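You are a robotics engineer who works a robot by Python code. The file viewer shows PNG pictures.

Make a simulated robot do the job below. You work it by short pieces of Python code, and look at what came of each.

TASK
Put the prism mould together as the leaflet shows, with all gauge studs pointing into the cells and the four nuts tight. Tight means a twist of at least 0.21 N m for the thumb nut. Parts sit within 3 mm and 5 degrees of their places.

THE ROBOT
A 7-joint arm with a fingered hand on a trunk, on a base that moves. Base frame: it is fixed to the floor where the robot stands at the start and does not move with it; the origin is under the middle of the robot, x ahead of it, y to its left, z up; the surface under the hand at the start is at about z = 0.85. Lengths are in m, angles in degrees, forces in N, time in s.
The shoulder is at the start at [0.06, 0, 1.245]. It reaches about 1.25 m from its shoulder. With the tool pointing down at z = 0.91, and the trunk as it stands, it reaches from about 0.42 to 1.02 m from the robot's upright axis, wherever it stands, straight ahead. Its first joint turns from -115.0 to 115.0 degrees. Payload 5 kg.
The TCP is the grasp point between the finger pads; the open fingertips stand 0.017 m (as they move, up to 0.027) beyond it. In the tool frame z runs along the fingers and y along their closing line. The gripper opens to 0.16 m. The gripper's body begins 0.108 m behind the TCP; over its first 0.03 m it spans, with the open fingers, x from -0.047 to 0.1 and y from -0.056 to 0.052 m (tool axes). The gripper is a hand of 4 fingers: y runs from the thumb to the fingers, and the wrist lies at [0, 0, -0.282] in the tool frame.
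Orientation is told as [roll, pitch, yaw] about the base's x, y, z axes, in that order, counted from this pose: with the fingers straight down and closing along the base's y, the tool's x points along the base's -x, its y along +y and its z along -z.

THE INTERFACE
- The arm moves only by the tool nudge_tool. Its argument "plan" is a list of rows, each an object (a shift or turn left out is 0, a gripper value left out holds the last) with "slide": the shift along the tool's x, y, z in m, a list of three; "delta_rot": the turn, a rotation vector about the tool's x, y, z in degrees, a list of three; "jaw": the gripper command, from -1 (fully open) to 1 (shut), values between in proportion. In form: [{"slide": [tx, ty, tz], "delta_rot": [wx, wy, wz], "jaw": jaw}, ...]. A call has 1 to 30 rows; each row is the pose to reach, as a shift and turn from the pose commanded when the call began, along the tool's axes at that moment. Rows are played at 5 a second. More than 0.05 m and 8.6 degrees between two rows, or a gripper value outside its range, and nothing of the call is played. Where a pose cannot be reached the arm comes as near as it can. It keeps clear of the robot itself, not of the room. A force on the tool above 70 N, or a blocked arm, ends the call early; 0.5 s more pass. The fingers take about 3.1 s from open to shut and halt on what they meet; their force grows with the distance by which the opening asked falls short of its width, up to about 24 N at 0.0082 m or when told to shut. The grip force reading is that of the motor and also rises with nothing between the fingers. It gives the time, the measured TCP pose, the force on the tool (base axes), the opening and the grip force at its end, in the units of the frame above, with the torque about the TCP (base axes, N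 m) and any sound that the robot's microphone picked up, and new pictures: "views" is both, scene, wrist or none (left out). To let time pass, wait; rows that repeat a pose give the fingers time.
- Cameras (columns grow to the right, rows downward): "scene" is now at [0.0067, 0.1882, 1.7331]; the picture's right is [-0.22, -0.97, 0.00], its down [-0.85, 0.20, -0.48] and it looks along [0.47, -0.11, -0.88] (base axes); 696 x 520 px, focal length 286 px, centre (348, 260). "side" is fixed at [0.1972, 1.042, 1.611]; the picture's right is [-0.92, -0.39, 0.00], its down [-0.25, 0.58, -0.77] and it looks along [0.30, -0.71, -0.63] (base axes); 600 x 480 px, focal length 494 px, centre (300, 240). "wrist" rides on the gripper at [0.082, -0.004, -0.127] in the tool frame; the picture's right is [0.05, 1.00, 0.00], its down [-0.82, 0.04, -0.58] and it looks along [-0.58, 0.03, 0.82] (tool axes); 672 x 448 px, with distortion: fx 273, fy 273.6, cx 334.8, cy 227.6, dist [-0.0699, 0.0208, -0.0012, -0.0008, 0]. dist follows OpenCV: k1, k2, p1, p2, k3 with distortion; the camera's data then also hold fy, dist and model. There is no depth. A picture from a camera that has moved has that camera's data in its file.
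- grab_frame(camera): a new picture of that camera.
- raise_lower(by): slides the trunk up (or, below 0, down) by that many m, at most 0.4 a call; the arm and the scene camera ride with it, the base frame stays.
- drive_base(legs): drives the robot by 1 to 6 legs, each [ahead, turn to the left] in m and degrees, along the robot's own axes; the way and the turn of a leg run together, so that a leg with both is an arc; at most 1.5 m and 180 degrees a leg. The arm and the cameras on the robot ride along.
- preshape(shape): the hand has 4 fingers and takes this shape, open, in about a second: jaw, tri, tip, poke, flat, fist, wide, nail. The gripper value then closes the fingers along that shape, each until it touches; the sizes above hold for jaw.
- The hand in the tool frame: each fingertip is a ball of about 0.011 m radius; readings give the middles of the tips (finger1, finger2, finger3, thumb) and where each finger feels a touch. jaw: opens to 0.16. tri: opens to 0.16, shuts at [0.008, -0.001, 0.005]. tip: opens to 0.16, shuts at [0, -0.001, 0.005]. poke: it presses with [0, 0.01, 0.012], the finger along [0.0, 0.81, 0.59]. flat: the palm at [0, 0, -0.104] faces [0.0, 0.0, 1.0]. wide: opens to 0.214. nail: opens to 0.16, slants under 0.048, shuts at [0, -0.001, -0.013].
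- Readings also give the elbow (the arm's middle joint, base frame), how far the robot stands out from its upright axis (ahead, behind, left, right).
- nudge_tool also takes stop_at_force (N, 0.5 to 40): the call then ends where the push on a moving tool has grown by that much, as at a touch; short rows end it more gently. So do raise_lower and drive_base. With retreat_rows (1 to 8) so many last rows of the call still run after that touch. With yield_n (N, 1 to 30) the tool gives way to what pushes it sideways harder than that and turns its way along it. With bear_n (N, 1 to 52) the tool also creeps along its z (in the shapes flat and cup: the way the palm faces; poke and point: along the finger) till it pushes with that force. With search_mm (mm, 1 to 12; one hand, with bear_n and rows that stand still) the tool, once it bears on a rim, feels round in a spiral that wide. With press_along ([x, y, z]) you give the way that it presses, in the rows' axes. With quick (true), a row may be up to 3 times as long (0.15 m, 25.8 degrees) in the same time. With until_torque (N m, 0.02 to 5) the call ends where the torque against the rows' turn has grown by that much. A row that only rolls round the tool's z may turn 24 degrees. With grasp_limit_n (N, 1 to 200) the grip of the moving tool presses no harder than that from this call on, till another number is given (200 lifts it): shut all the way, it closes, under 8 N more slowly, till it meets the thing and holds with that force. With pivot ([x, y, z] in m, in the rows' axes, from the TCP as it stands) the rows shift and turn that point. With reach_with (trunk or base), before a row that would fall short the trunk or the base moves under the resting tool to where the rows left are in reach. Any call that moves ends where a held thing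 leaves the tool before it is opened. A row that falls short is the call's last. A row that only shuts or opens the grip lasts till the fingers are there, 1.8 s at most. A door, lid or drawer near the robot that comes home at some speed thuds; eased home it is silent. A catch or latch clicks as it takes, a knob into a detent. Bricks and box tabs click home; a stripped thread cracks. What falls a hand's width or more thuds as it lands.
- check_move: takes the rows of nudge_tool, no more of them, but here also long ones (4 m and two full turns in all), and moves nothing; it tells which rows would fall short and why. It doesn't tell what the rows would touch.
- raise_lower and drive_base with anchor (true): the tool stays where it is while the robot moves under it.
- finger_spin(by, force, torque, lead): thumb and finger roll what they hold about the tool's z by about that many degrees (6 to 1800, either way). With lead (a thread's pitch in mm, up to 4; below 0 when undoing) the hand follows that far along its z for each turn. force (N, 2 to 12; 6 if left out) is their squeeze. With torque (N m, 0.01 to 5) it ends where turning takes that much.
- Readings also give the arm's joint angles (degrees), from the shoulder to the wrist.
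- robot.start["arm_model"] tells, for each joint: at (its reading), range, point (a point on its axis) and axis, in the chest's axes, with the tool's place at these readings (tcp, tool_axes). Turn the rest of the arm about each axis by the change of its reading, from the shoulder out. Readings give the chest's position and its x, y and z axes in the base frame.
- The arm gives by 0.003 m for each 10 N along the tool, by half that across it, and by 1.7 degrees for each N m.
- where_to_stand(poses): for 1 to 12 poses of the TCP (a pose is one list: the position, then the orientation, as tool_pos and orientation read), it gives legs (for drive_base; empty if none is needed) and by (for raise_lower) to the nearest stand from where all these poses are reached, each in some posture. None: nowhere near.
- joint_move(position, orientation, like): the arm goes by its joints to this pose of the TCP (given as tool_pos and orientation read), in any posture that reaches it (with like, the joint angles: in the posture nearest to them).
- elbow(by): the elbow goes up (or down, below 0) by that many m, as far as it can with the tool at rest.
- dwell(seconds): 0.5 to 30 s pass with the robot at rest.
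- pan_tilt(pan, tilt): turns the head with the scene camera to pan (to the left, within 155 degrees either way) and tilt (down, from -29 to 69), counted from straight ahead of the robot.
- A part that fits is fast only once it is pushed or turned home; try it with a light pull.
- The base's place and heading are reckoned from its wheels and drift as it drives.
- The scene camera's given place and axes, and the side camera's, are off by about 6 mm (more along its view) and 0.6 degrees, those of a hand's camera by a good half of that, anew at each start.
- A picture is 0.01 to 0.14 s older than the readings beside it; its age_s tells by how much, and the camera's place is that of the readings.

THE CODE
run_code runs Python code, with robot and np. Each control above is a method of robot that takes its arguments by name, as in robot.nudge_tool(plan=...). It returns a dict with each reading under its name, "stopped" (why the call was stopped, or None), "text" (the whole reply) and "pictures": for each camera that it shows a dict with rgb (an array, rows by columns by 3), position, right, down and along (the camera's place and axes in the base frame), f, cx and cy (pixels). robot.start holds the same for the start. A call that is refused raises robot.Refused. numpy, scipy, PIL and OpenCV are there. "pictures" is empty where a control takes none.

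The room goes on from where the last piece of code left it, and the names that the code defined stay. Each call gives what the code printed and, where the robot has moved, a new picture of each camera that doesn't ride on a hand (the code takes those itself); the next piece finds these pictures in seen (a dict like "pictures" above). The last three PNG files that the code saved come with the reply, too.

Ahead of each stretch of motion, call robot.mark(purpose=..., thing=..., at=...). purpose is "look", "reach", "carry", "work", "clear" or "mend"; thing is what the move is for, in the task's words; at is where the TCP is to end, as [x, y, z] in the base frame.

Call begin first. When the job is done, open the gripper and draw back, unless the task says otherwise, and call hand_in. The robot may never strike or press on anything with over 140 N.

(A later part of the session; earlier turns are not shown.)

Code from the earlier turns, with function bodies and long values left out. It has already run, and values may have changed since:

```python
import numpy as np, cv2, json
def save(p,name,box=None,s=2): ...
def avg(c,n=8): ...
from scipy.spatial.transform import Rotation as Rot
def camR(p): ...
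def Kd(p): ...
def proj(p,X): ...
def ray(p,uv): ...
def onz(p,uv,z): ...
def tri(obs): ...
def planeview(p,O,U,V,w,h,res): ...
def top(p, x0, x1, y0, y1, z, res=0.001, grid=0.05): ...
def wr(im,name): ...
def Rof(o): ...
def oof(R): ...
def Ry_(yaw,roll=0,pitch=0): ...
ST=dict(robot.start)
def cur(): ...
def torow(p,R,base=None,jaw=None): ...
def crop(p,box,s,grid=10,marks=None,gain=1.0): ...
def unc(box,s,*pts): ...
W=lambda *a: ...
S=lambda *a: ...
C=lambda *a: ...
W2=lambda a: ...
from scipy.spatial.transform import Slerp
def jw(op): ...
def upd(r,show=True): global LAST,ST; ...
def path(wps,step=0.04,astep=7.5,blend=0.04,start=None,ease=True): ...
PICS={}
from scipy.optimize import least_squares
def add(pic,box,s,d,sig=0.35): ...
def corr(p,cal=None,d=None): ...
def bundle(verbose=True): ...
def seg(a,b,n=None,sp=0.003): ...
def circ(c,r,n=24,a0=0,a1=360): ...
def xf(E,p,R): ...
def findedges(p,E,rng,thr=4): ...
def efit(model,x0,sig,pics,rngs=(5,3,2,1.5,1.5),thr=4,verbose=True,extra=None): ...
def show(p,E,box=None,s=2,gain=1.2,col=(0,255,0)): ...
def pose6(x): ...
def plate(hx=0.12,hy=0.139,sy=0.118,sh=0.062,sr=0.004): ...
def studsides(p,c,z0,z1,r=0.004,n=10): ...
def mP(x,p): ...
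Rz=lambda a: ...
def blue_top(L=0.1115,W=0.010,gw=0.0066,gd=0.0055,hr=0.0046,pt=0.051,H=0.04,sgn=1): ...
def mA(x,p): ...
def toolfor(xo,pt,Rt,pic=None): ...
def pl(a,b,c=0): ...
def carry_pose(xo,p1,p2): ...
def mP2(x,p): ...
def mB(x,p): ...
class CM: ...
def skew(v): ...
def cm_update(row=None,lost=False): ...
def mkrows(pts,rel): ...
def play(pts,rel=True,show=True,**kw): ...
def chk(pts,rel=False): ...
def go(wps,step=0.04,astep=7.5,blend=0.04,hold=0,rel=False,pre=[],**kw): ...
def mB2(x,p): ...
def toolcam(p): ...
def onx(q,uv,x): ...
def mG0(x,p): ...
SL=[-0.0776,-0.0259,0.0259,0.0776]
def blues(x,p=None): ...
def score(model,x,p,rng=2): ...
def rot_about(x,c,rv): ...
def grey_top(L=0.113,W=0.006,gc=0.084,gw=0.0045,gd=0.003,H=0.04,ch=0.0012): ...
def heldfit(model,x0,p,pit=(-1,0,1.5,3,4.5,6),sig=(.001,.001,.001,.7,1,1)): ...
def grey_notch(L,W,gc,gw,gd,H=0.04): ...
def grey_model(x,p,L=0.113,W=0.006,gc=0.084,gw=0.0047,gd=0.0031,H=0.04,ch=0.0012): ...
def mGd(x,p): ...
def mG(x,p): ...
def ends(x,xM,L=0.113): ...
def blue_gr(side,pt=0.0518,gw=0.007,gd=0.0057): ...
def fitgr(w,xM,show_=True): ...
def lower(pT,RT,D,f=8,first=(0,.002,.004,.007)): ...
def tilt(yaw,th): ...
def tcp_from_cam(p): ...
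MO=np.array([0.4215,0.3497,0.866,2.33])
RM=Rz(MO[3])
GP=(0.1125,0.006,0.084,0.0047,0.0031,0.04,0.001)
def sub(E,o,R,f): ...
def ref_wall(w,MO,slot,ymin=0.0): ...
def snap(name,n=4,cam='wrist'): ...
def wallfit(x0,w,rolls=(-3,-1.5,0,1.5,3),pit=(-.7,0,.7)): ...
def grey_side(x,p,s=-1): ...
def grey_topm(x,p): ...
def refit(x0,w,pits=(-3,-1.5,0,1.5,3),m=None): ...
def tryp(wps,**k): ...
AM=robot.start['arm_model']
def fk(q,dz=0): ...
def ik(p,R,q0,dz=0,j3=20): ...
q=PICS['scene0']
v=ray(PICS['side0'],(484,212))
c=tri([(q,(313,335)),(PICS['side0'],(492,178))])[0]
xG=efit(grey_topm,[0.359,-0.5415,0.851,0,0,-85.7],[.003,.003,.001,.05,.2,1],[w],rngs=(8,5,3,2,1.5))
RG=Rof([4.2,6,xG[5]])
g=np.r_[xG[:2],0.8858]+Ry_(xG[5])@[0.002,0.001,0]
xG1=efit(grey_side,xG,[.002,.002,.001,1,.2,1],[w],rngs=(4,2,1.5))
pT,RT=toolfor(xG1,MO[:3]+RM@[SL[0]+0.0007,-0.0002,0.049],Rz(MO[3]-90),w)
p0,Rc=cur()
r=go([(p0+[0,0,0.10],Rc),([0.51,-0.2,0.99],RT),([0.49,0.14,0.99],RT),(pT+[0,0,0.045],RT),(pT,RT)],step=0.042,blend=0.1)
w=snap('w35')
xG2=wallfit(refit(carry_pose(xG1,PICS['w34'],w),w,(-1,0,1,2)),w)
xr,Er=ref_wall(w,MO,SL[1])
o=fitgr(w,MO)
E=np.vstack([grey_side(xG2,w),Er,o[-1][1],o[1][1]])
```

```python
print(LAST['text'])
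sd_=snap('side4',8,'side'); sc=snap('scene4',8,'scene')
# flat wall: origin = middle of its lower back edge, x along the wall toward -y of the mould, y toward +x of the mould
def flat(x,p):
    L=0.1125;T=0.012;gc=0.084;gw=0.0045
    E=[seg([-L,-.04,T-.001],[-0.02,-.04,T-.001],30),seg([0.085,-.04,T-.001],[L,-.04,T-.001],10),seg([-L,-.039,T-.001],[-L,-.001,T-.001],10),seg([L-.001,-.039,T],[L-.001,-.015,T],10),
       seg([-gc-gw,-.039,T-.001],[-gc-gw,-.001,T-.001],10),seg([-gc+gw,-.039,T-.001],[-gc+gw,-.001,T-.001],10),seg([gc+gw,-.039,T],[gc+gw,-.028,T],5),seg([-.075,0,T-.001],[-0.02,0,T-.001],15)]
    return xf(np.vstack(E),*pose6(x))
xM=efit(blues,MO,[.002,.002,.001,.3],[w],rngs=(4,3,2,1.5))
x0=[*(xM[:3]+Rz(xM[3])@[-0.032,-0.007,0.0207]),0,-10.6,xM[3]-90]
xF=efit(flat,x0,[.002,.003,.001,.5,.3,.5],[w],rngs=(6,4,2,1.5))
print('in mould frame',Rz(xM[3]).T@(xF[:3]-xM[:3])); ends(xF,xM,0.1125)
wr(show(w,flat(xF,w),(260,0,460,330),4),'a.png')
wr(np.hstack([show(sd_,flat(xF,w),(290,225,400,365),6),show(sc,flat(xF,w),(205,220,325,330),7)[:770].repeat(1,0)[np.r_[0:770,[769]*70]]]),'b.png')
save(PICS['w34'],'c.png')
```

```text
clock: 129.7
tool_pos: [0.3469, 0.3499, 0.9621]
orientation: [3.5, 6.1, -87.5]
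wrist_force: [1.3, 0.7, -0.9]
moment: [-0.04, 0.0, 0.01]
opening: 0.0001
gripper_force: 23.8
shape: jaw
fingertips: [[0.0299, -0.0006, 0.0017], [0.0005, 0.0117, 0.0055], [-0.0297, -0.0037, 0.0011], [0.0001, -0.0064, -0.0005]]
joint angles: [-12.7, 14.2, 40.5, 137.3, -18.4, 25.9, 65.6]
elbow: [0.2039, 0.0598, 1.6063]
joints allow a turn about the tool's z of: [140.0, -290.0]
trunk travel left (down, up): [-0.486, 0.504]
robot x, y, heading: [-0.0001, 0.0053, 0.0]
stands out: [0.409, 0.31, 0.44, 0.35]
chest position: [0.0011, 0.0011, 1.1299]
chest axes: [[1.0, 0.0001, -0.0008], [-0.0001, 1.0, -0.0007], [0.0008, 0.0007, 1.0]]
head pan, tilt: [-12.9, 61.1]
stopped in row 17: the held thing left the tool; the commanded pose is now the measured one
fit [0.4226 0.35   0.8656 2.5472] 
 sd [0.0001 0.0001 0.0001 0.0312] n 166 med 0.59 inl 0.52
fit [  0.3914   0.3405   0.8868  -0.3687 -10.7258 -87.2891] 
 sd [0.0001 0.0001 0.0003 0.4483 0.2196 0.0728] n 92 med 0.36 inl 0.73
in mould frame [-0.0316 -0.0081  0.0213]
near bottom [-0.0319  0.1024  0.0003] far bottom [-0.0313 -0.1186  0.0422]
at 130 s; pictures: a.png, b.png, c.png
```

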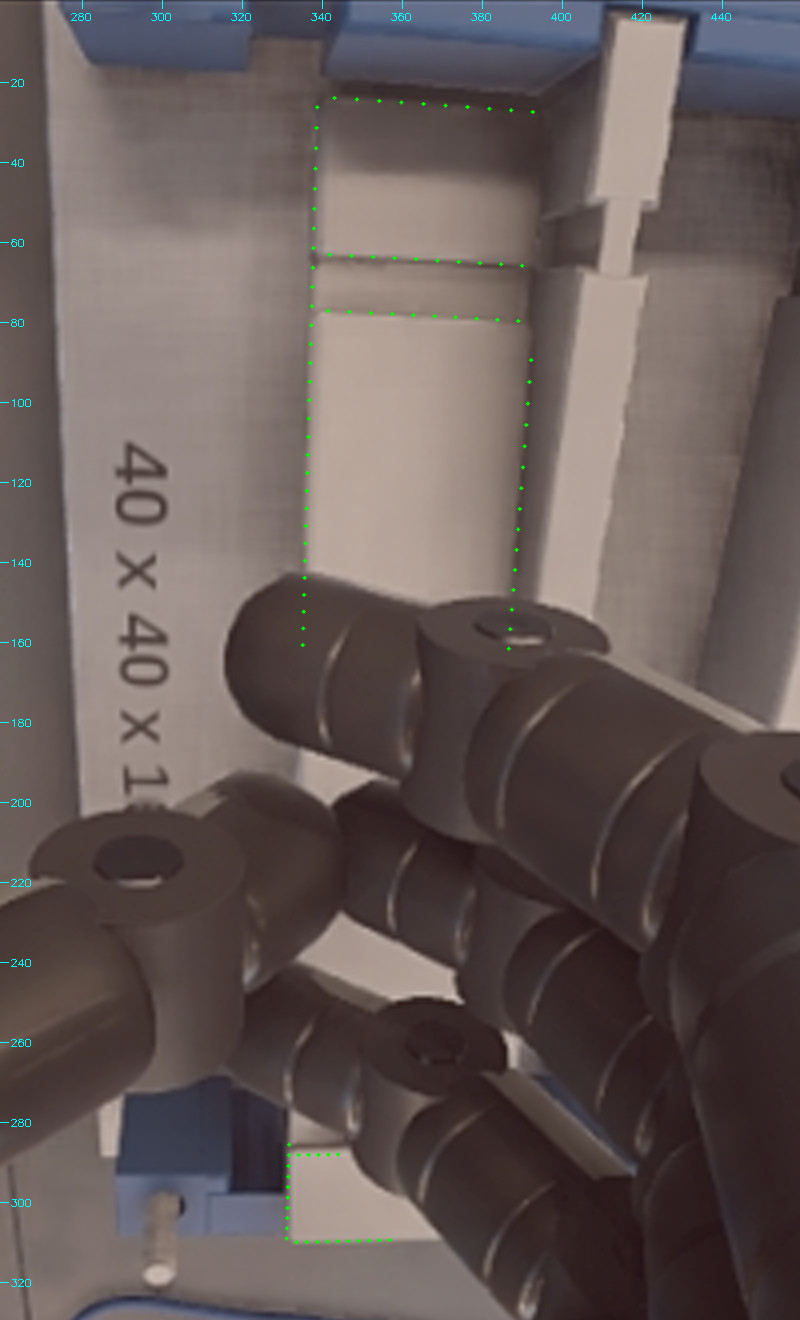

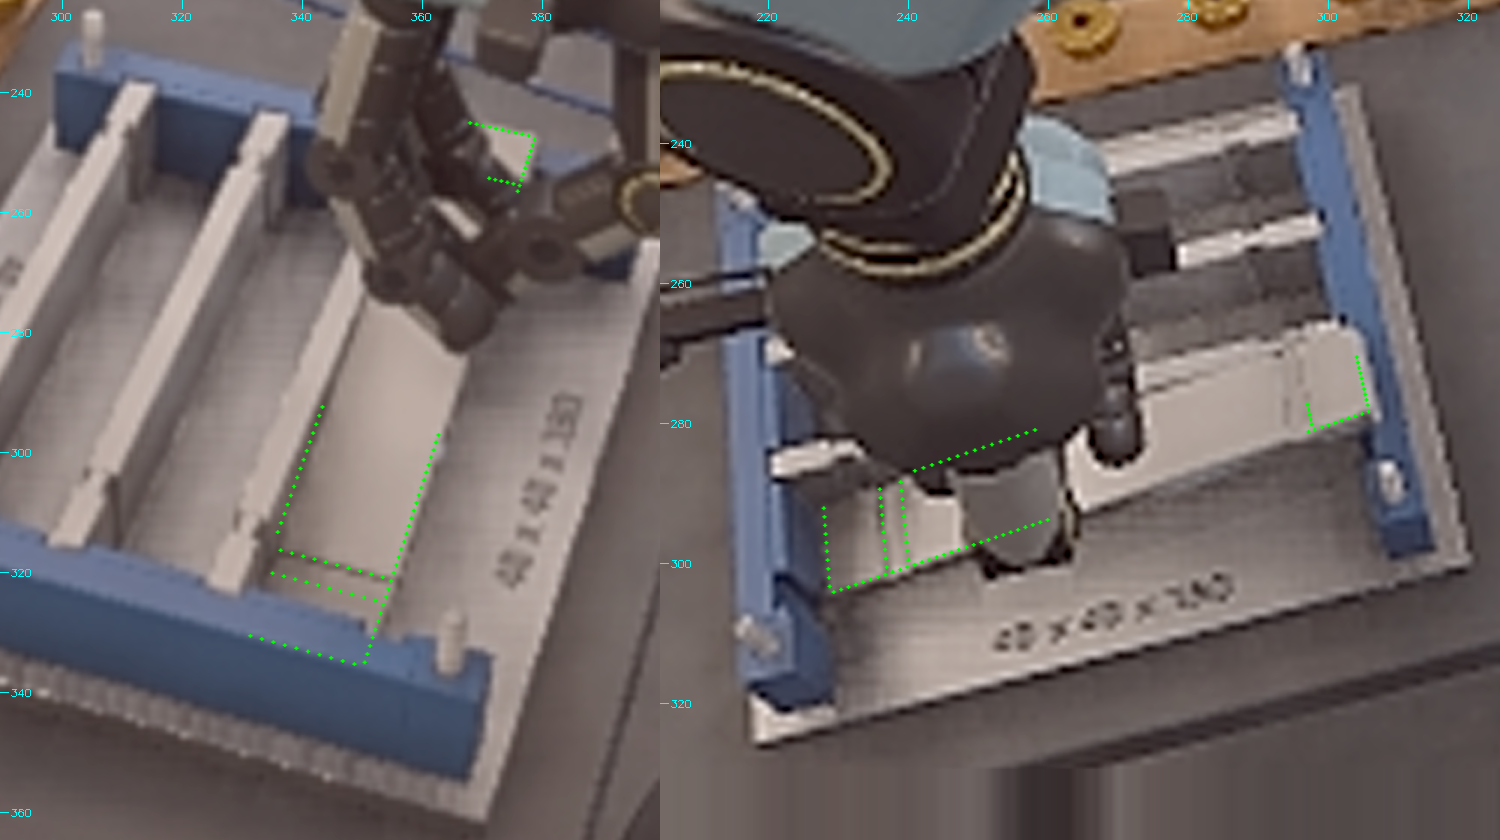

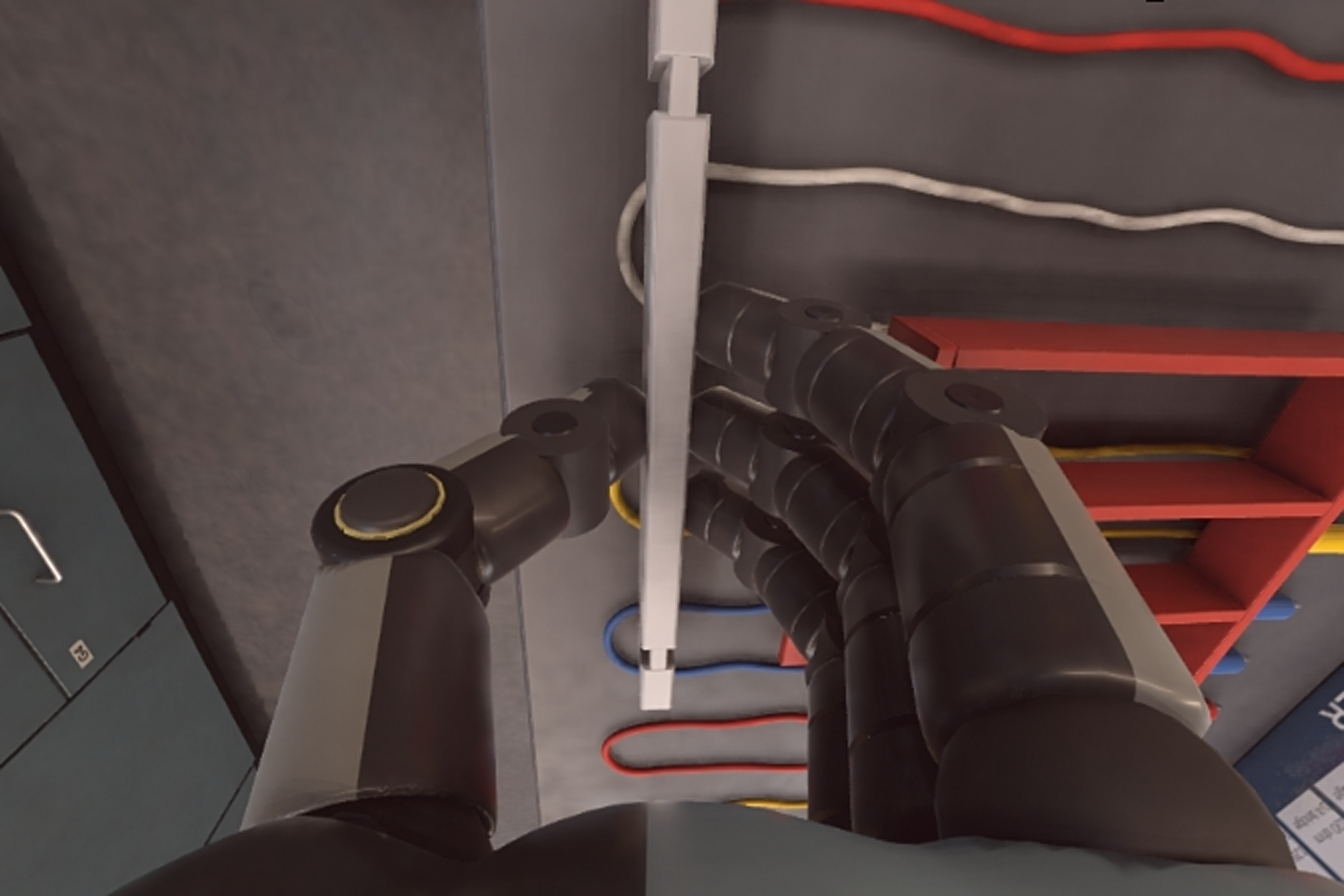

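```python
_path=path
def path(wps,step=0.04,astep=7.5,blend=0.04,start=None,ease=True,acc=0.012):
    p0,Rc=start if start else cur()
    ps=[np.array(p0,float)]+[np.array(w[0],float) for w in wps]; Rs=[Rc]+[w[1] for w in wps]
    ops=[None]
    for w_ in wps: ops.append(w_[2] if len(w_)>2 else None)
    n=len(wps); sl=Slerp(np.arange(n+1),Rot.from_matrix(np.array(Rs)))
    ts=np.linspace(0,n,200*n+1); lin=lambda t: np.array([np.interp(t,np.arange(n+1),[p[k] for p in ps]) for k in range(3)]).T
    Pd=lin(ts)
    for i in range(1,n):
        La=np.linalg.norm(ps[i]-ps[i-1]);Lb=np.linalg.norm(ps[i+1]-ps[i])
        if La<1e-6 or Lb<1e-6: continue
        fa=min(.5,blend/La); fb=min(.5,blend/Lb); m=(ts>i-fa)&(ts<i+fb)
        u=np.interp(ts[m],[i-fa,i,i+fb],[0,.5,1])[:,None]
        Pd[m]=(1-u)**2*lin(i-fa)+2*u*(1-u)*ps[i]+u*u*lin(i+fb)
    Rd=sl(ts); dp=np.linalg.norm(np.diff(Pd,axis=0),axis=1); da=np.degrees((Rd[:-1].inv()*Rd[1:]).magnitude())
    ds=np.maximum(np.maximum(dp/step,da/astep),1e-9)   # in rows at full speed
    tg=np.diff(Pd,axis=0)/np.maximum(dp,1e-9)[:,None]
    kap=np.r_[0,np.linalg.norm(np.diff(tg,axis=0),axis=1)/np.maximum(dp[1:],1e-6),0]
    v=np.minimum(1,np.maximum(0.3,np.sqrt(acc/np.maximum(kap,1e-6))/step)); a=max(acc/step,0.35)
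    if ease: v[0]=v[-1]=0.12
    for i in range(1,len(v)): v[i]=min(v[i],np.sqrt(v[i-1]**2+2*a*ds[i-1]))
    for i in range(len(v)-2,-1,-1): v[i]=min(v[i],np.sqrt(v[i+1]**2+2*a*ds[i]))
    T=np.r_[0,np.cumsum(ds/((v[1:]+v[:-1])/2))]; N=max(1,int(np.ceil(T[-1])))
    tt=np.interp(np.arange(1,N+1)/N*T[-1],T,ts)
    return [(np.array([np.interp(t,ts,Pd[:,k]) for k in range(3)]),sl(min(t,n)).as_matrix(),ops[min(n,max(1,int(np.ceil(t-1e-9))))]) for t in tt]
cm_update(None,lost=True)
pF,RF=pose6(xF); ew=RF[:,0]; eu=Rz(xM[3])[:,0]; eu=eu-ew*(eu@ew); eu/=np.linalg.norm(eu); ev=np.cross(ew,eu)
A0=pF+ew*0.007
Rh=np.c_[-ew,eu,-ev]
Rh=Rot.from_rotvec(ew*30,degrees=True).as_matrix()@Rh
if (Rh[:,1]@ev)<0: Rh=Rot.from_rotvec(ew*-60,degrees=True).as_matrix()@Rh
Rh=Rh@Rot.from_euler('y',3,degrees=True).as_matrix()
print('hand',oof(Rh),Rh[:,0],Rh[:,2])
def thumb_at(u,v,o): return (A0+eu*u*1e-3+ev*v*1e-3-Rh@[0,-(o/2+0.0125),0.004],Rh,o)
a=thumb_at(-56,30,0.07); b=thumb_at(-54,-8.5,0.07)
print(a[0],b[0],'thumb height over plate',(b[0]+Rh@[0,-.0475,.004])[2]-xM[2])
print(chk(path([a,b,thumb_at(-33,19,0.013)],0.02,6,0.01,start=(CM.p,CM.R))))
print(ik(b[0],Rh,ST['joint angles'],-0.115,30))
```

```text
hand [ 29.7217  -8.1236 -85.7758] [-0.0729  0.9873 -0.1413] [ 0.5035 -0.0859 -0.8597]
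[0.3744 0.3433 0.9444] [0.3767 0.3362 0.9066] thumb height over plate 0.014244911814033534
every row is in reach
(array([-37.,  25.,  30., 141., -83.,  42., 134.]), np.float64(0.0))
at 130 s; pictures: scene, side
```

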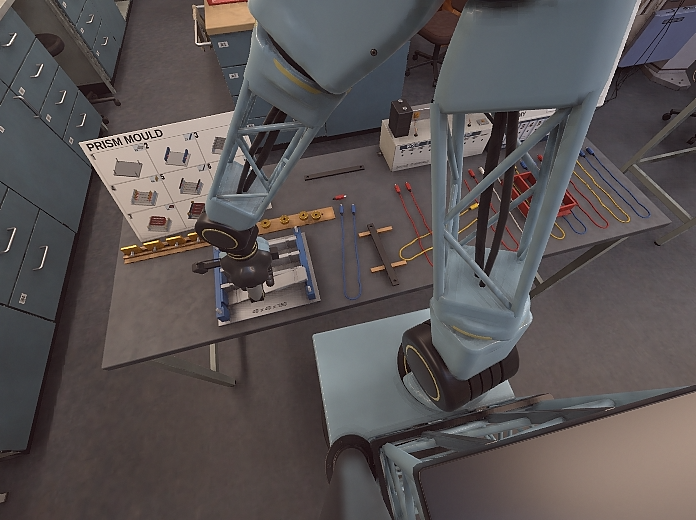

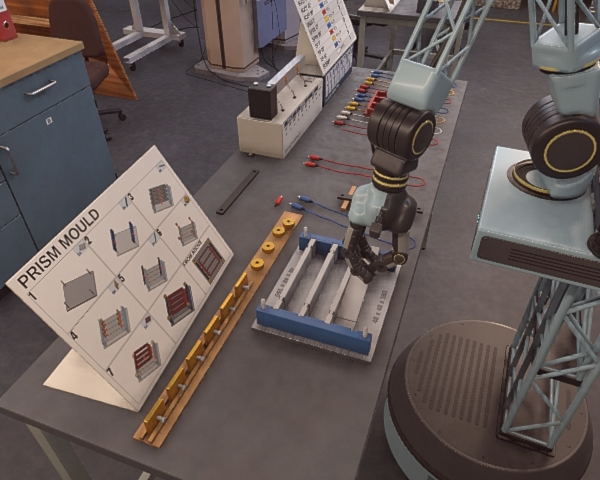

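```python
robot.mark(purpose='mend',thing='fourth grey partition wall',at=b[0].tolist())
r=go([a],step=0.012,astep=4.5,rel=True)
w=snap('w36'); print(r['fingertips'],r['joint angles'])
r=play(path([b],step=0.006),stop_at_force=4)
w=snap('w37'); save(w,'a.png'); print(r['fingertips'],r.get('touch'))
xF2=efit(flat,xF,[.002,.002,.002,.3,.3,.3],[w],rngs=(5,3,2,1.5))
def uv_(P_,ref=None):
    A=A0 if ref is None else ref
    return np.round([(P_-A)@eu*1e3,(P_-A)@ev*1e3,(P_-A)@ew*1e3],1)
A1=xF2[:3]+ew*.007
for t in r['fingertips']: print(uv_(w['tcp']+w['Rt']@t,A1))
wr(show(w,flat(xF2,w),(240,0,520,380),3),'b.png')
```

```text
t 131.7 pos [0.3752, 0.3441, 0.9429] ori [29.6, -8.1, -86.0] F [0.4, 0.4, -0.2] M [0.01, 0.02, -0.02] open 0.0696 grip 0.1 stopped None
[[0.0301, 0.0454, 0.0074], [-0.0002, 0.045, 0.0057], [-0.0296, 0.0454, 0.0059], [0.0003, -0.048, 0.004]] [-47.2, 18.0, 19.3, 140.1, -71.4, 37.7, 123.0]
t 134.2 pos [0.3767, 0.3358, 0.9073] ori [29.6, -8.2, -85.5] F [-0.2, 0.0, 2.6] M [-0.01, 0.03, 0.04] open 0.0692 grip 0.2 stopped stopped in row 7: the force on the tool changed by as much as was asked; the commanded pose now lies on the row's line, as far along as the tool got
[[0.0301, 0.0454, 0.0074], [-0.0002, 0.045, 0.0057], [-0.0296, 0.0454, 0.0059], [0.0003, -0.0469, 0.0035]] [None, None, None, [0.0078, -0.0536, 0.0182]]
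fit [  0.3906   0.3393   0.8879  -0.4451 -11.1363 -87.3527] 
 sd [0.0002 0.0002 0.0002 0.2637 0.1549 0.0806] n 62 med 0.17 inl 0.87
[ 28.1  35.9 -30.1]
[27.9 35.9  0.2]
[29.3 34.7 29.5]
[-52.8  -8.1   0.4]
at 134 s; pictures: scene, side, a.png, b.png
```

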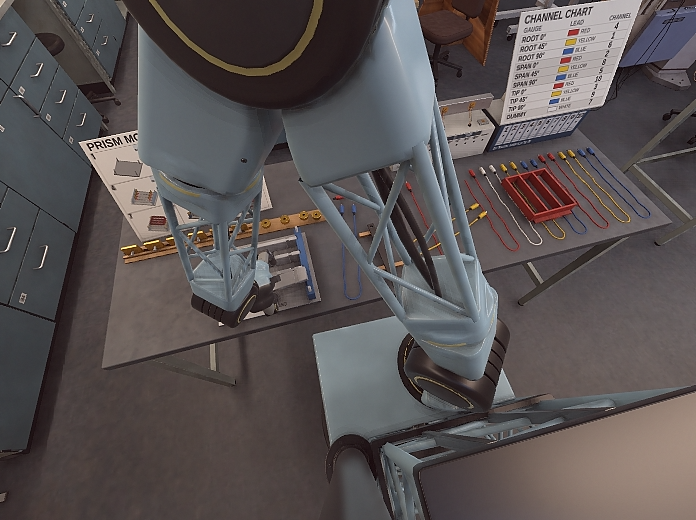

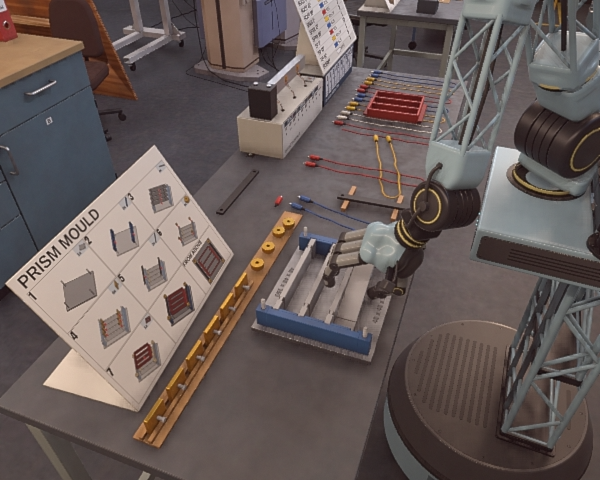

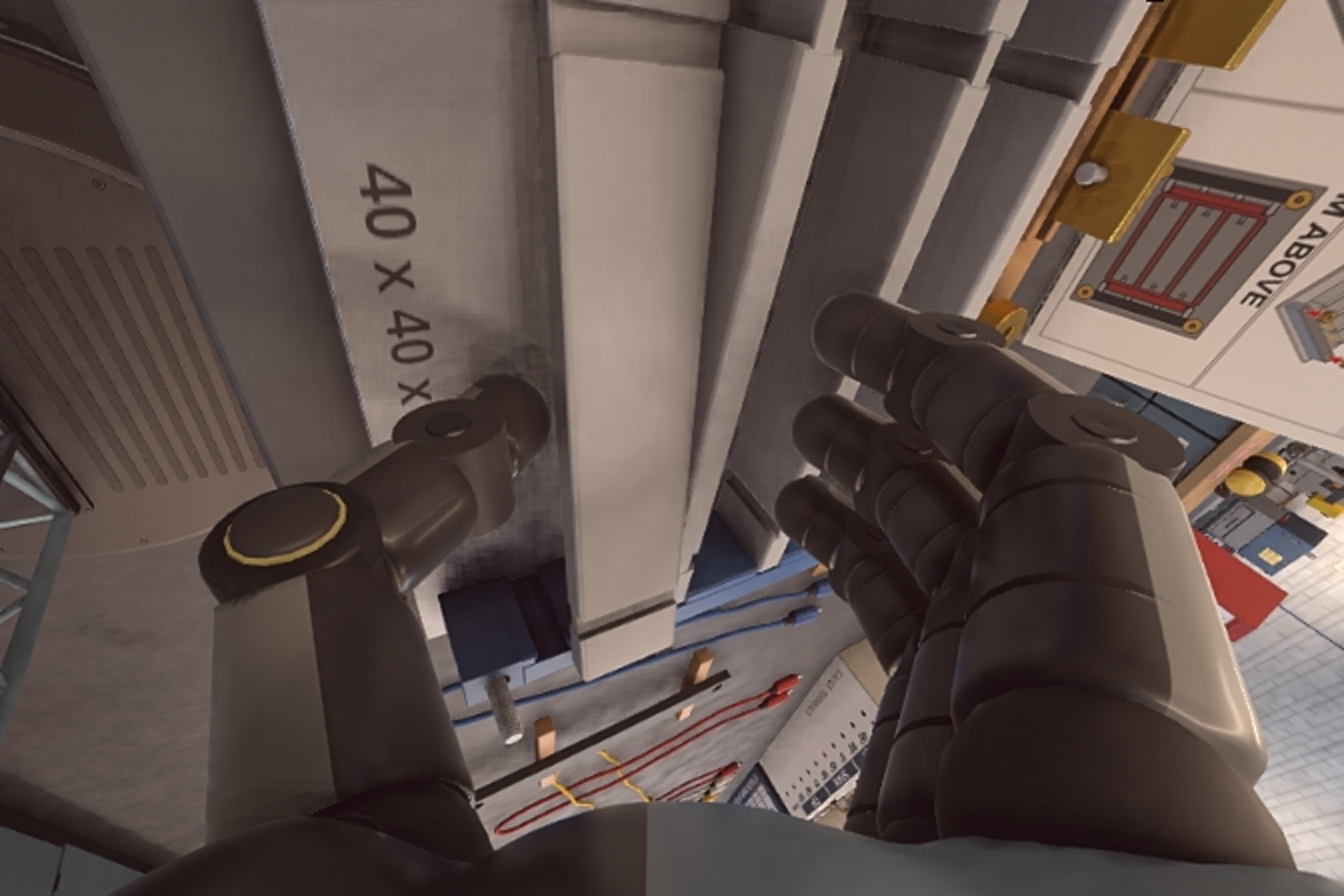

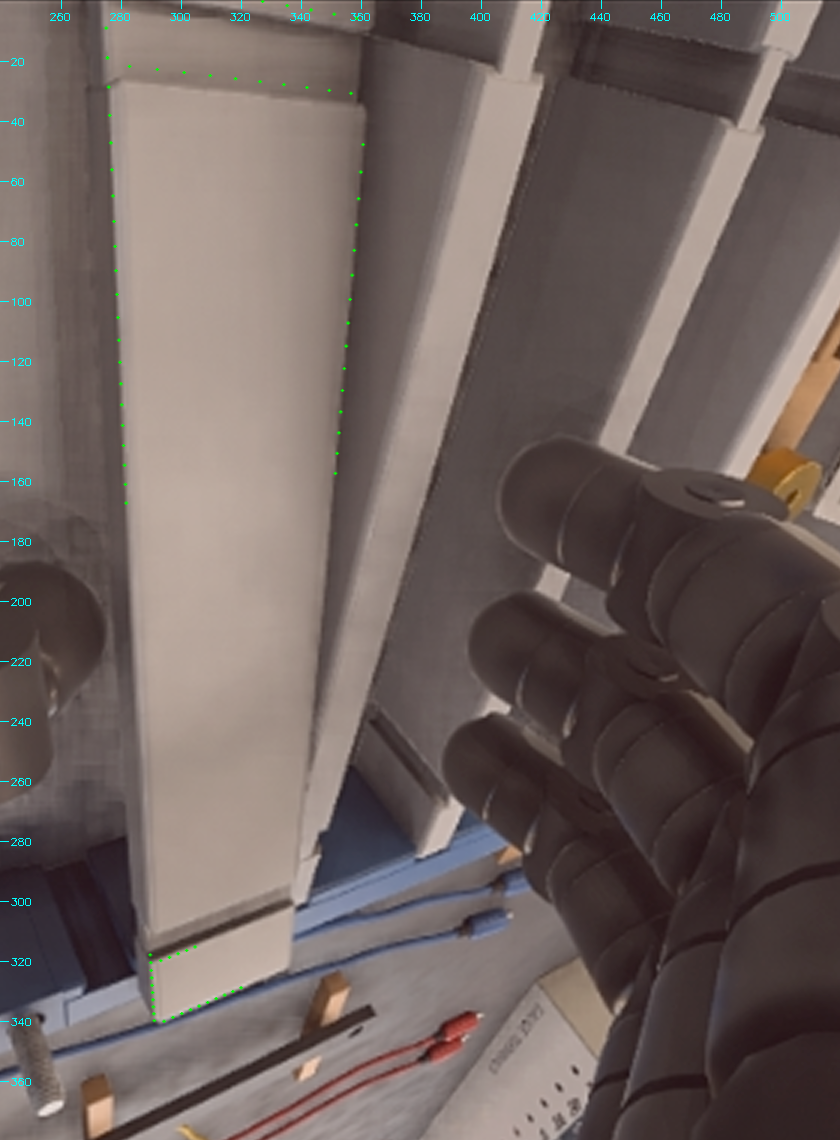

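```python
A0=A1
def C_of(phi,t,r_=10.0,al=49):
    f=np.radians(phi); F=np.array([-12*np.sin(f)-40*np.cos(f),40*np.sin(f)]); a_=np.radians(al)
    return F-r_*np.array([np.cos(a_),np.sin(a_)])+t*np.array([np.sin(a_),-np.cos(a_)])
print([C_of(p_,t).round(1) for p_,t in[(0,0),(8,1),(15,2),(22,4),(30,6),(41,8)]])
robot.mark(purpose='mend',thing='fourth grey partition wall',at=thumb_at(-42,9,0.05)[0].tolist())
Rh=w['Rt']
r=play([thumb_at(u,-7.6,0.069)[:2] for u in(-51,-49,-47.3,-46,-45)],stop_at_force=3)
w=snap('w38'); print(r['fingertips'][3],r.get('touch')); c=uv_(w['tcp']+w['Rt']@r['fingertips'][3]); print(c)
```

```text
[array([-46.6,  -7.5]), array([-47.1,  -2.6]), array([-46.8,   1.5]), array([-45.1,   4.8]), array([-42.7,   8.5]), array([-38.6,  13.4])]
t 135.8 pos [0.3822, 0.3363, 0.9078] ori [29.6, -8.2, -85.5] F [-2.5, -0.2, -0.8] M [-0.03, 0.11, 0.02] open 0.0705 grip 0.0 stopped stopped in row 5: the force on the tool changed by as much as was asked; the commanded pose now lies on the row's line, as far along as the tool got
[0.0007, -0.0493, 0.0035] [None, None, None, [0.0014, -0.042, 0.0058]]
[-50.5  -8.5  -2.9]
at 136 s; pictures: scene, side
```

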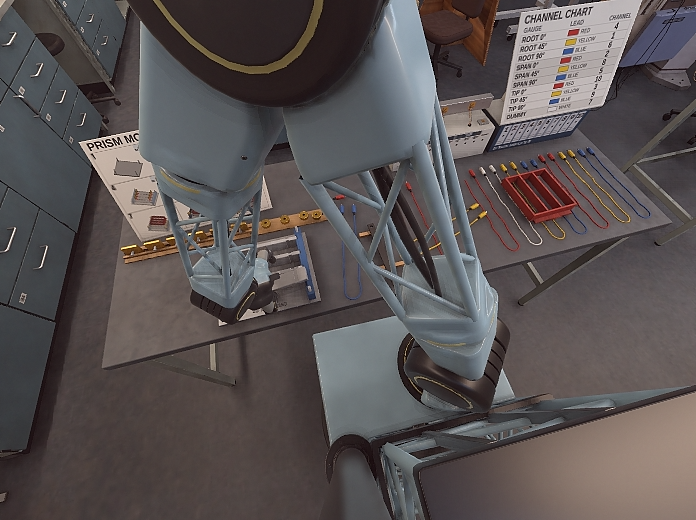

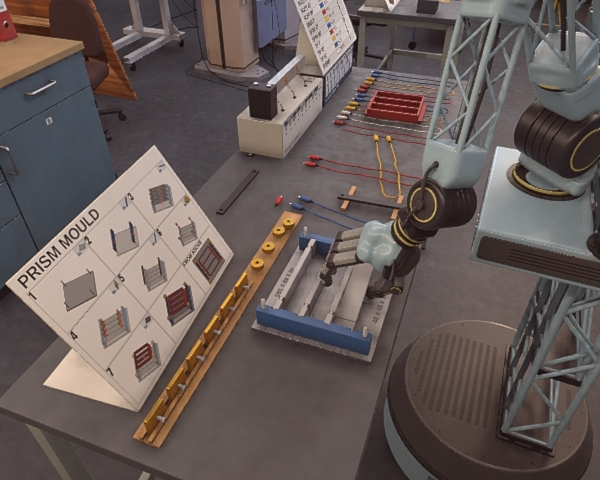

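```python
Rh=w['Rt']
seq=[(-46.3,-6.6),(-45.8,-4.5),(-45.9,-1.6),(-45.6,2.5),(-44.3,5.6),(-42.6,9),(-40.7,11.5),(-39,13.6)]
r=play([thumb_at(u,v,0.069)[:2] for u,v in seq],stop_at_force=12)
w=snap('w39'); save(w,'a.png'); print(r['fingertips'][3],r.get('touch')); print(uv_(w['tcp']+w['Rt']@r['fingertips'][3]))
if r.get('touch') and r['touch'][3]: print('contact',uv_(w['tcp']+w['Rt']@r['touch'][3]))
sd_=snap('side5',6,'side'); wr(crop(sd_,(290,225,430,365),7),'b.png')
```

```text
t 137.9 pos [0.3909, 0.3385, 0.928] ori [29.5, -8.2, -85.3] F [-4.7, -1.0, -2.3] M [0.01, 0.07, 0.01] open 0.0657 grip 0.0 stopped None
[-0.0009, -0.0438, 0.0042] [None, None, None, [0.0, -0.0328, 0.0022]]
[-35.1  14.6   2.7]
contact [-26.6  21.9   1.8]
at 138 s; pictures: scene, side, a.png, b.png
```

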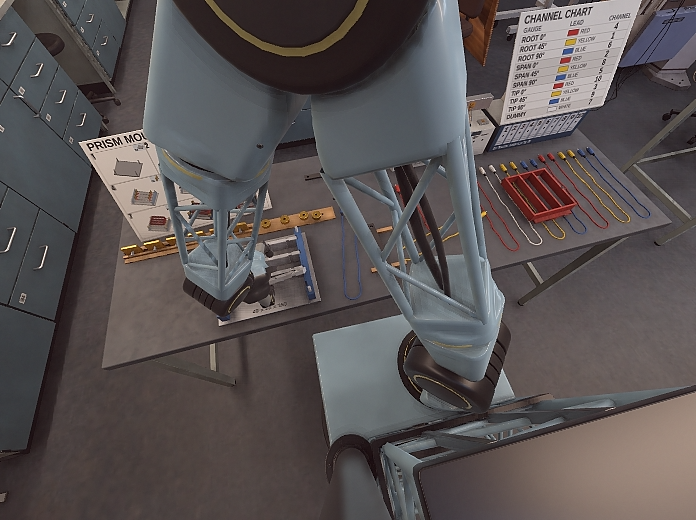

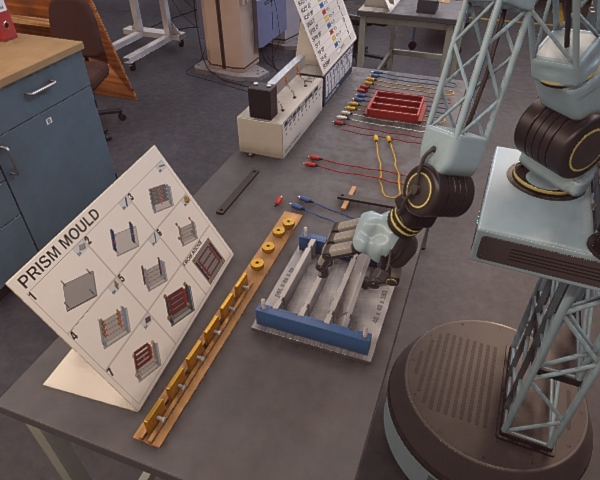

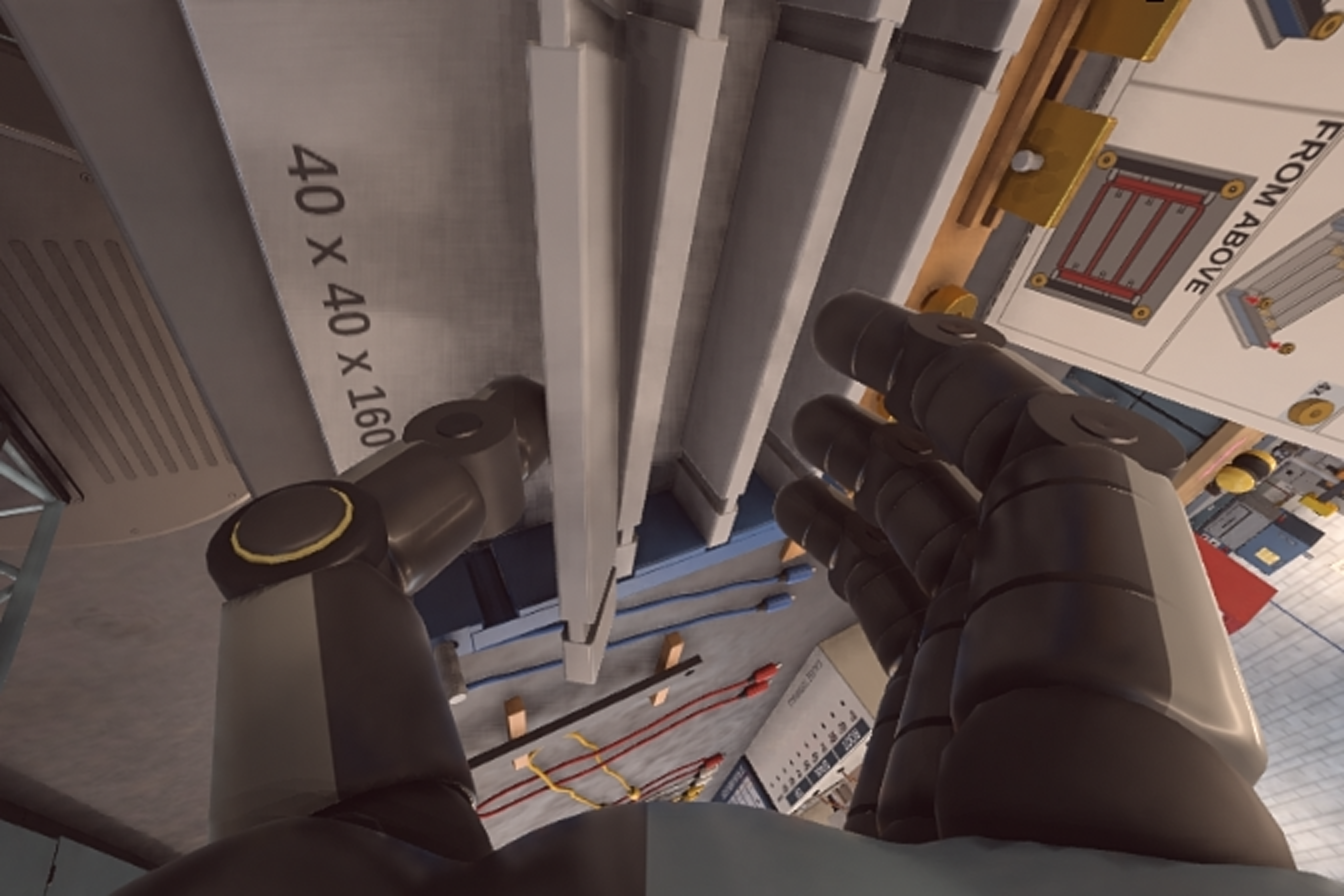

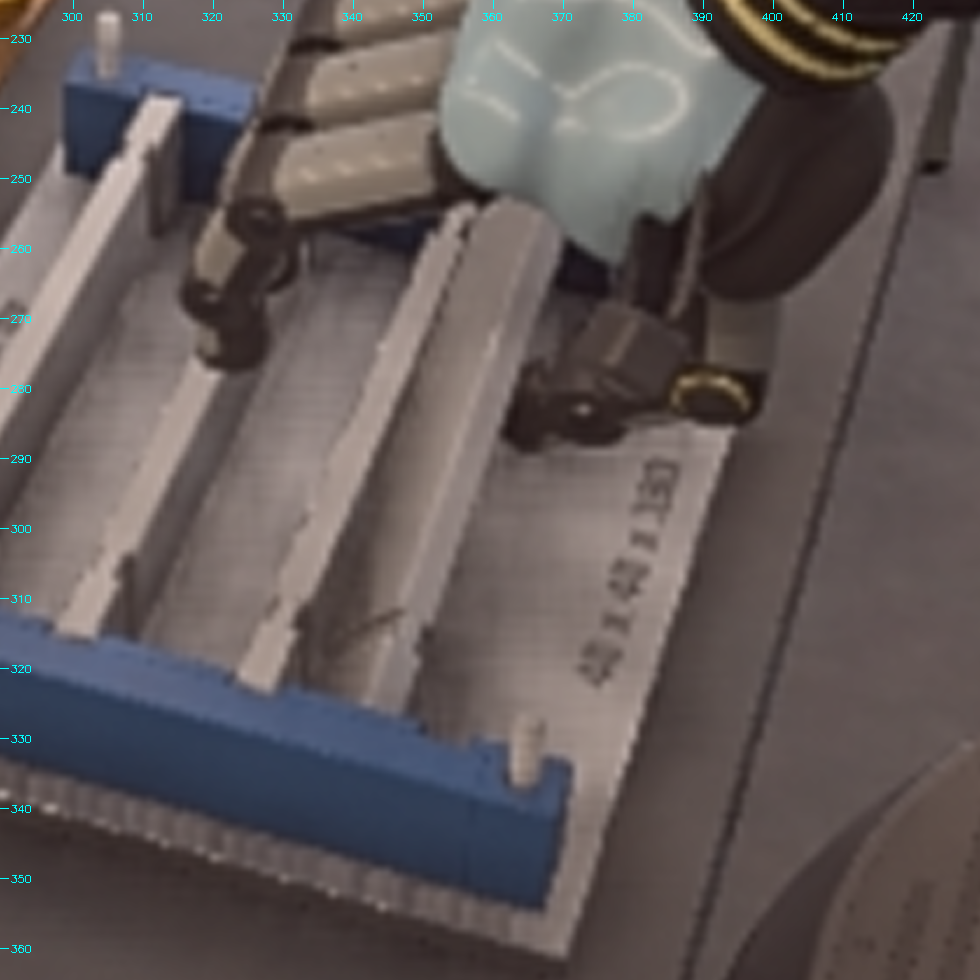

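```python
def grey_back(x,p):
    L,W,gc,gw,gd,H,ch=GP
    E=[seg([L-ch,-W+ch,H],[L-ch,W-ch,H],8)]
    for y,z in[(-W,H-ch),(W-ch,H)]:
        E+=[seg([-gc+gw,y,z],[gc-gw,y,z],40),seg([gc+gw,y,z],[L,y,z],8)]
    E+=[seg([-gc+gw,W,ch],[L,W,ch],40),seg([-gc+gw,W,.004],[-gc+gw,W,.036],10),seg([-gc+gw,-W+ch,H-ch],[-gc+gw,-W+gd,H-ch],4),seg([gc+gw,W,.004],[gc+gw,W,.036],8)]
    return xf(np.vstack(E),*pose6(x))
def wall_phi(phi,dw=0):
    f=np.radians(phi); d=-np.cos(f)*eu+np.sin(f)*ev; n=np.sin(f)*eu+np.cos(f)*ev
    o=A0+ew*(dw-0.007)-0.012*np.sin(f)*eu+0.006*n
    return np.r_[o,Rot.from_matrix(np.c_[ew,n,d]).as_euler('xyz',degrees=True)]
best=None
for phi in(44,48,52,56):
    x=efit(grey_back,wall_phi(phi,0.001),[.002,.002,.002,3,1,1],[w],rngs=(5,3,2,1.5),verbose=False); s=score(grey_back,x,w); print(phi,x,s)
    if best is None or s>best[0]: best=(s,x)
xG=best[1]; po,Ro=pose6(xG)
print('origin',uv_(po),'phi',np.degrees(np.arctan2(Ro[:,2]@ev,-Ro[:,2]@eu)),'thumb in wall frame',Ro.T@(w['tcp']+w['Rt']@r['fingertips'][3]-po))
wr(show(w,grey_back(xG,w),(220,0,400,350),3.5),'a.png')
```

```text
44 [  0.3856   0.3399   0.8927  47.7773 -12.9554 -87.7003] 0.3132530120481928
48 [  0.3869   0.3401   0.8906  44.8147 -11.6693 -85.9798] 0.2891566265060241
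52 [  0.3867   0.3386   0.8892  34.0179 -11.0859 -86.9904] 0.42168674698795183
56 [  0.3899   0.3373   0.8869  37.1575 -12.6886 -88.5093] 0.572289156626506
origin [-0.8 -1.3 -5.3] phi 53.055136410165915 thumb in wall frame [ 0.0092 -0.0179  0.0331]
at 138 s; pictures: a.png
```

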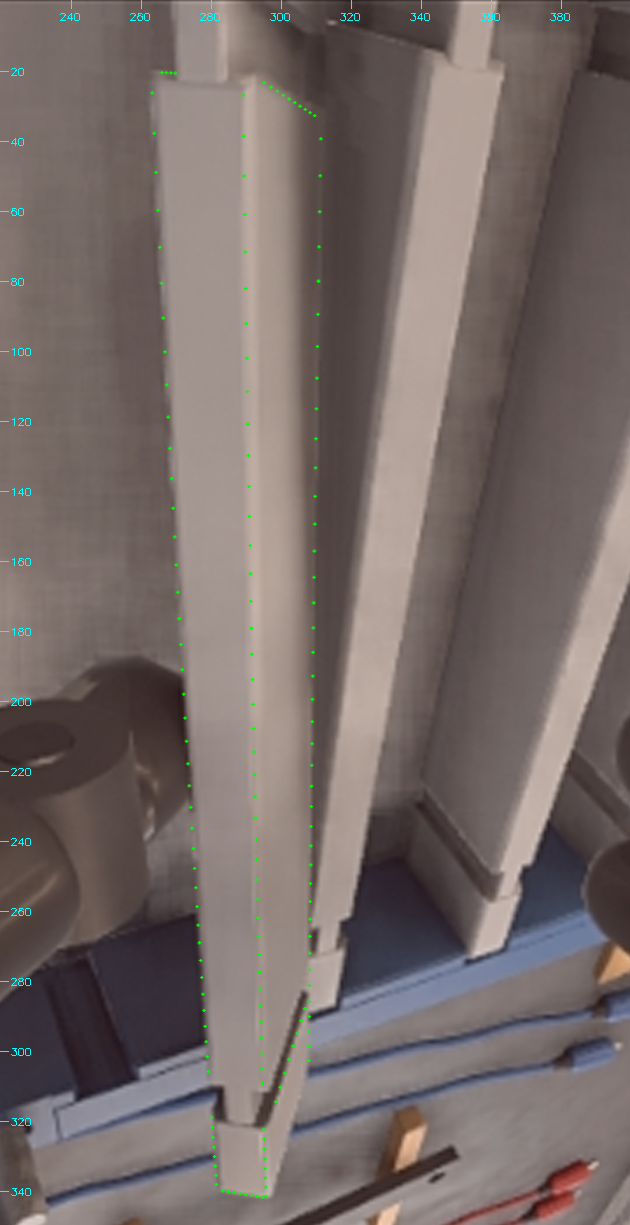

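```python
def rest(x):
    y=wall_phi(x[0],x[1]); y[:3]+=eu*x[2]+ev*x[3]; return rot_about(y,y[:3],ev*x[4]+eu*x[5])
def grey_back2(x,p):
    L,W,gc,gw,gd,H,ch=GP
    E=[seg([L-ch,-W+ch,H],[L-ch,W-ch,H],8)]
    for y,z in[(-W,H-ch),(W,H-ch)]:
        E+=[seg([-gc+gw,y,z],[gc-gw,y,z],40),seg([gc+gw,y,z],[L,y,z],8)]
    E+=[seg([0.03,W,ch],[L,W,ch],20),seg([-gc+gw,W,.004],[-gc+gw,W,.036],10),seg([-gc+gw,-W+ch,H-ch],[-gc+gw,-W+gd,H-ch],4),seg([-gc+gw+ch,-W+gd,H],[-gc+gw+ch,W-gd,H],4),seg([L,W,.002],[L,W,.036],12)]
    E+=[seg([-gc-gw*.3,s*(W-gd),H],[-gc+gw*.7,s*(W-gd),H],5) for s in(1,-1)]
    return xf(np.vstack(E),*pose6(x))
m=lambda x,p: grey_back2(rest(x),p)
best=None
for phi in(46,49,52,55,58):
  for du in(-.001,.001,.003):
    x=efit(m,[phi,0,du,0,0,0],[3,.003,.002,.0007,.5,.3],[w],rngs=(4,3,2,1.5),verbose=False); s=score(m,x,w)
    if best is None or s>best[0]: best=(s,x)
print(best); xG=rest(best[1]); po,Ro=pose6(xG)
print('thumb in wall frame',Ro.T@(w['tcp']+w['Rt']@r['fingertips'][3]-po),'contact',Ro.T@(w['tcp']+w['Rt']@r['touch'][3]-po))
wr(show(w,grey_back2(xG,w),(220,0,400,350),3.5),'a.png')
```

```text
(0.6341463414634146, array([53.5892,  0.0009,  0.0028, -0.0018, -0.5316, -0.1287]))
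thumb in wall frame [ 0.0091 -0.019   0.0299] contact [ 0.0082 -0.0078  0.0307]
at 138 s; pictures: a.png
```

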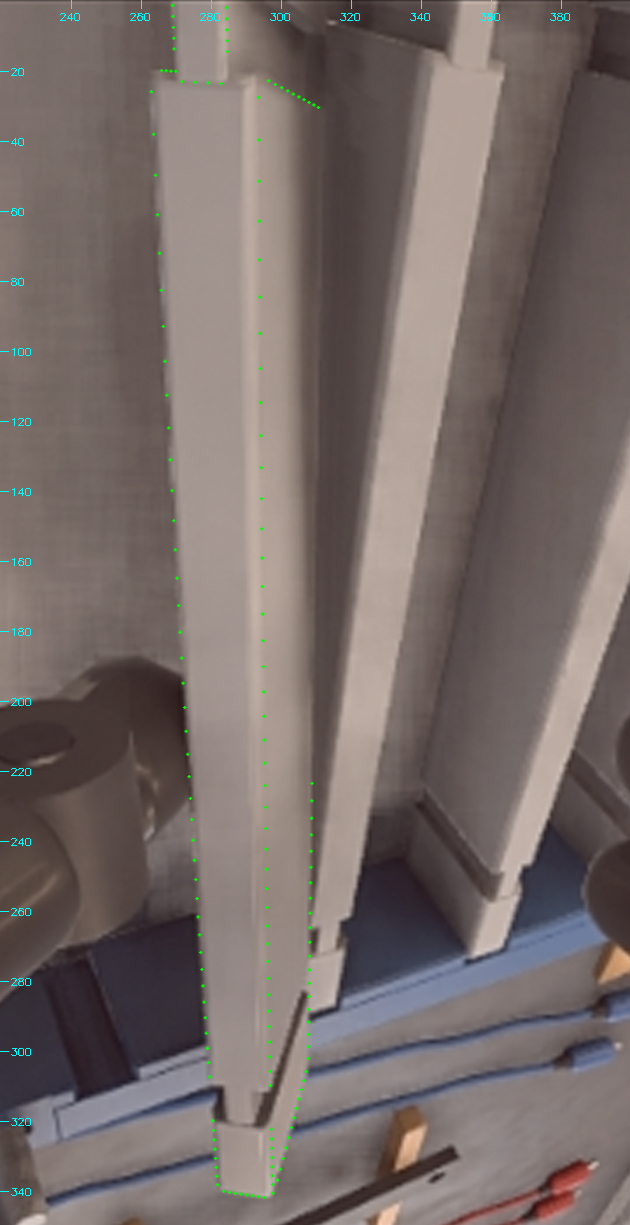

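```python
Rh0=w['Rt']; sgn=1 if (Rot.from_rotvec(ew*5,degrees=True).as_matrix()@Rh0)[:,1]@ev>Rh0[:,1]@ev else -1
rows=[]; N=12
for i in range(1,N+1):
    t=i/N; o_=0.069-t*(0.069-0.016); R_=Rot.from_rotvec(ew*sgn*7*min(1,t*1.6),degrees=True).as_matrix()@Rh0
    C_=A0+eu*(-35.1+2.2*t)*1e-3+ev*(14.6+0.4*t)*1e-3+ew*(0.0027-0.003*t)
    rows.append((C_-R_@[-0.0009*(1-t),-(o_/2+0.0125)+0.0032*(1-t),0.0041],R_,o_))
pe=rows[-1][0]-rows[-1][1]@[0,0.0015,0]
rows+=[(pe,rows[-1][1],0.010),(pe,rows[-1][1],0.0),(pe,rows[-1][1],0.0)]
print(chk(rows,True)); assert 'every' in chk(rows,True)
robot.mark(purpose='mend',thing='fourth grey partition wall',at=pe.tolist())
r=play(rows)
w=snap('w40'); save(w,'a.png'); print(r['fingertips'],r.get('touch'),r['joint angles'])
for t in r['fingertips']: print(uv_(w['tcp']+w['Rt']@t))
```

```text
every row is in reach
t 141.9 pos [0.3692, 0.3383, 0.9172] ori [36.6, -8.2, -85.2] F [-2.5, -0.9, 0.0] M [0.01, 0.08, -0.02] open 0.0144 grip 24.2 stopped None
[[0.0302, 0.0231, 0.0059], [0.0002, 0.0217, 0.006], [-0.0299, 0.0225, 0.0052], [-0.0008, -0.01, 0.0015]] [[0.0303, 0.0146, 0.0042], [0.0006, 0.0146, 0.0013], [-0.0294, 0.0136, 0.0002], [0.0001, -0.0015, 0.0071]] [-52.8, 22.8, 17.1, 143.7, -87.8, 42.3, 142.8]
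[  0.5  41.7 -31. ]
[ 0.5 39.5 -1.1]
[ 1.7 39.3 29. ]
[-27.5  24.    0.3]
at 142 s; pictures: scene, side, a.png
```

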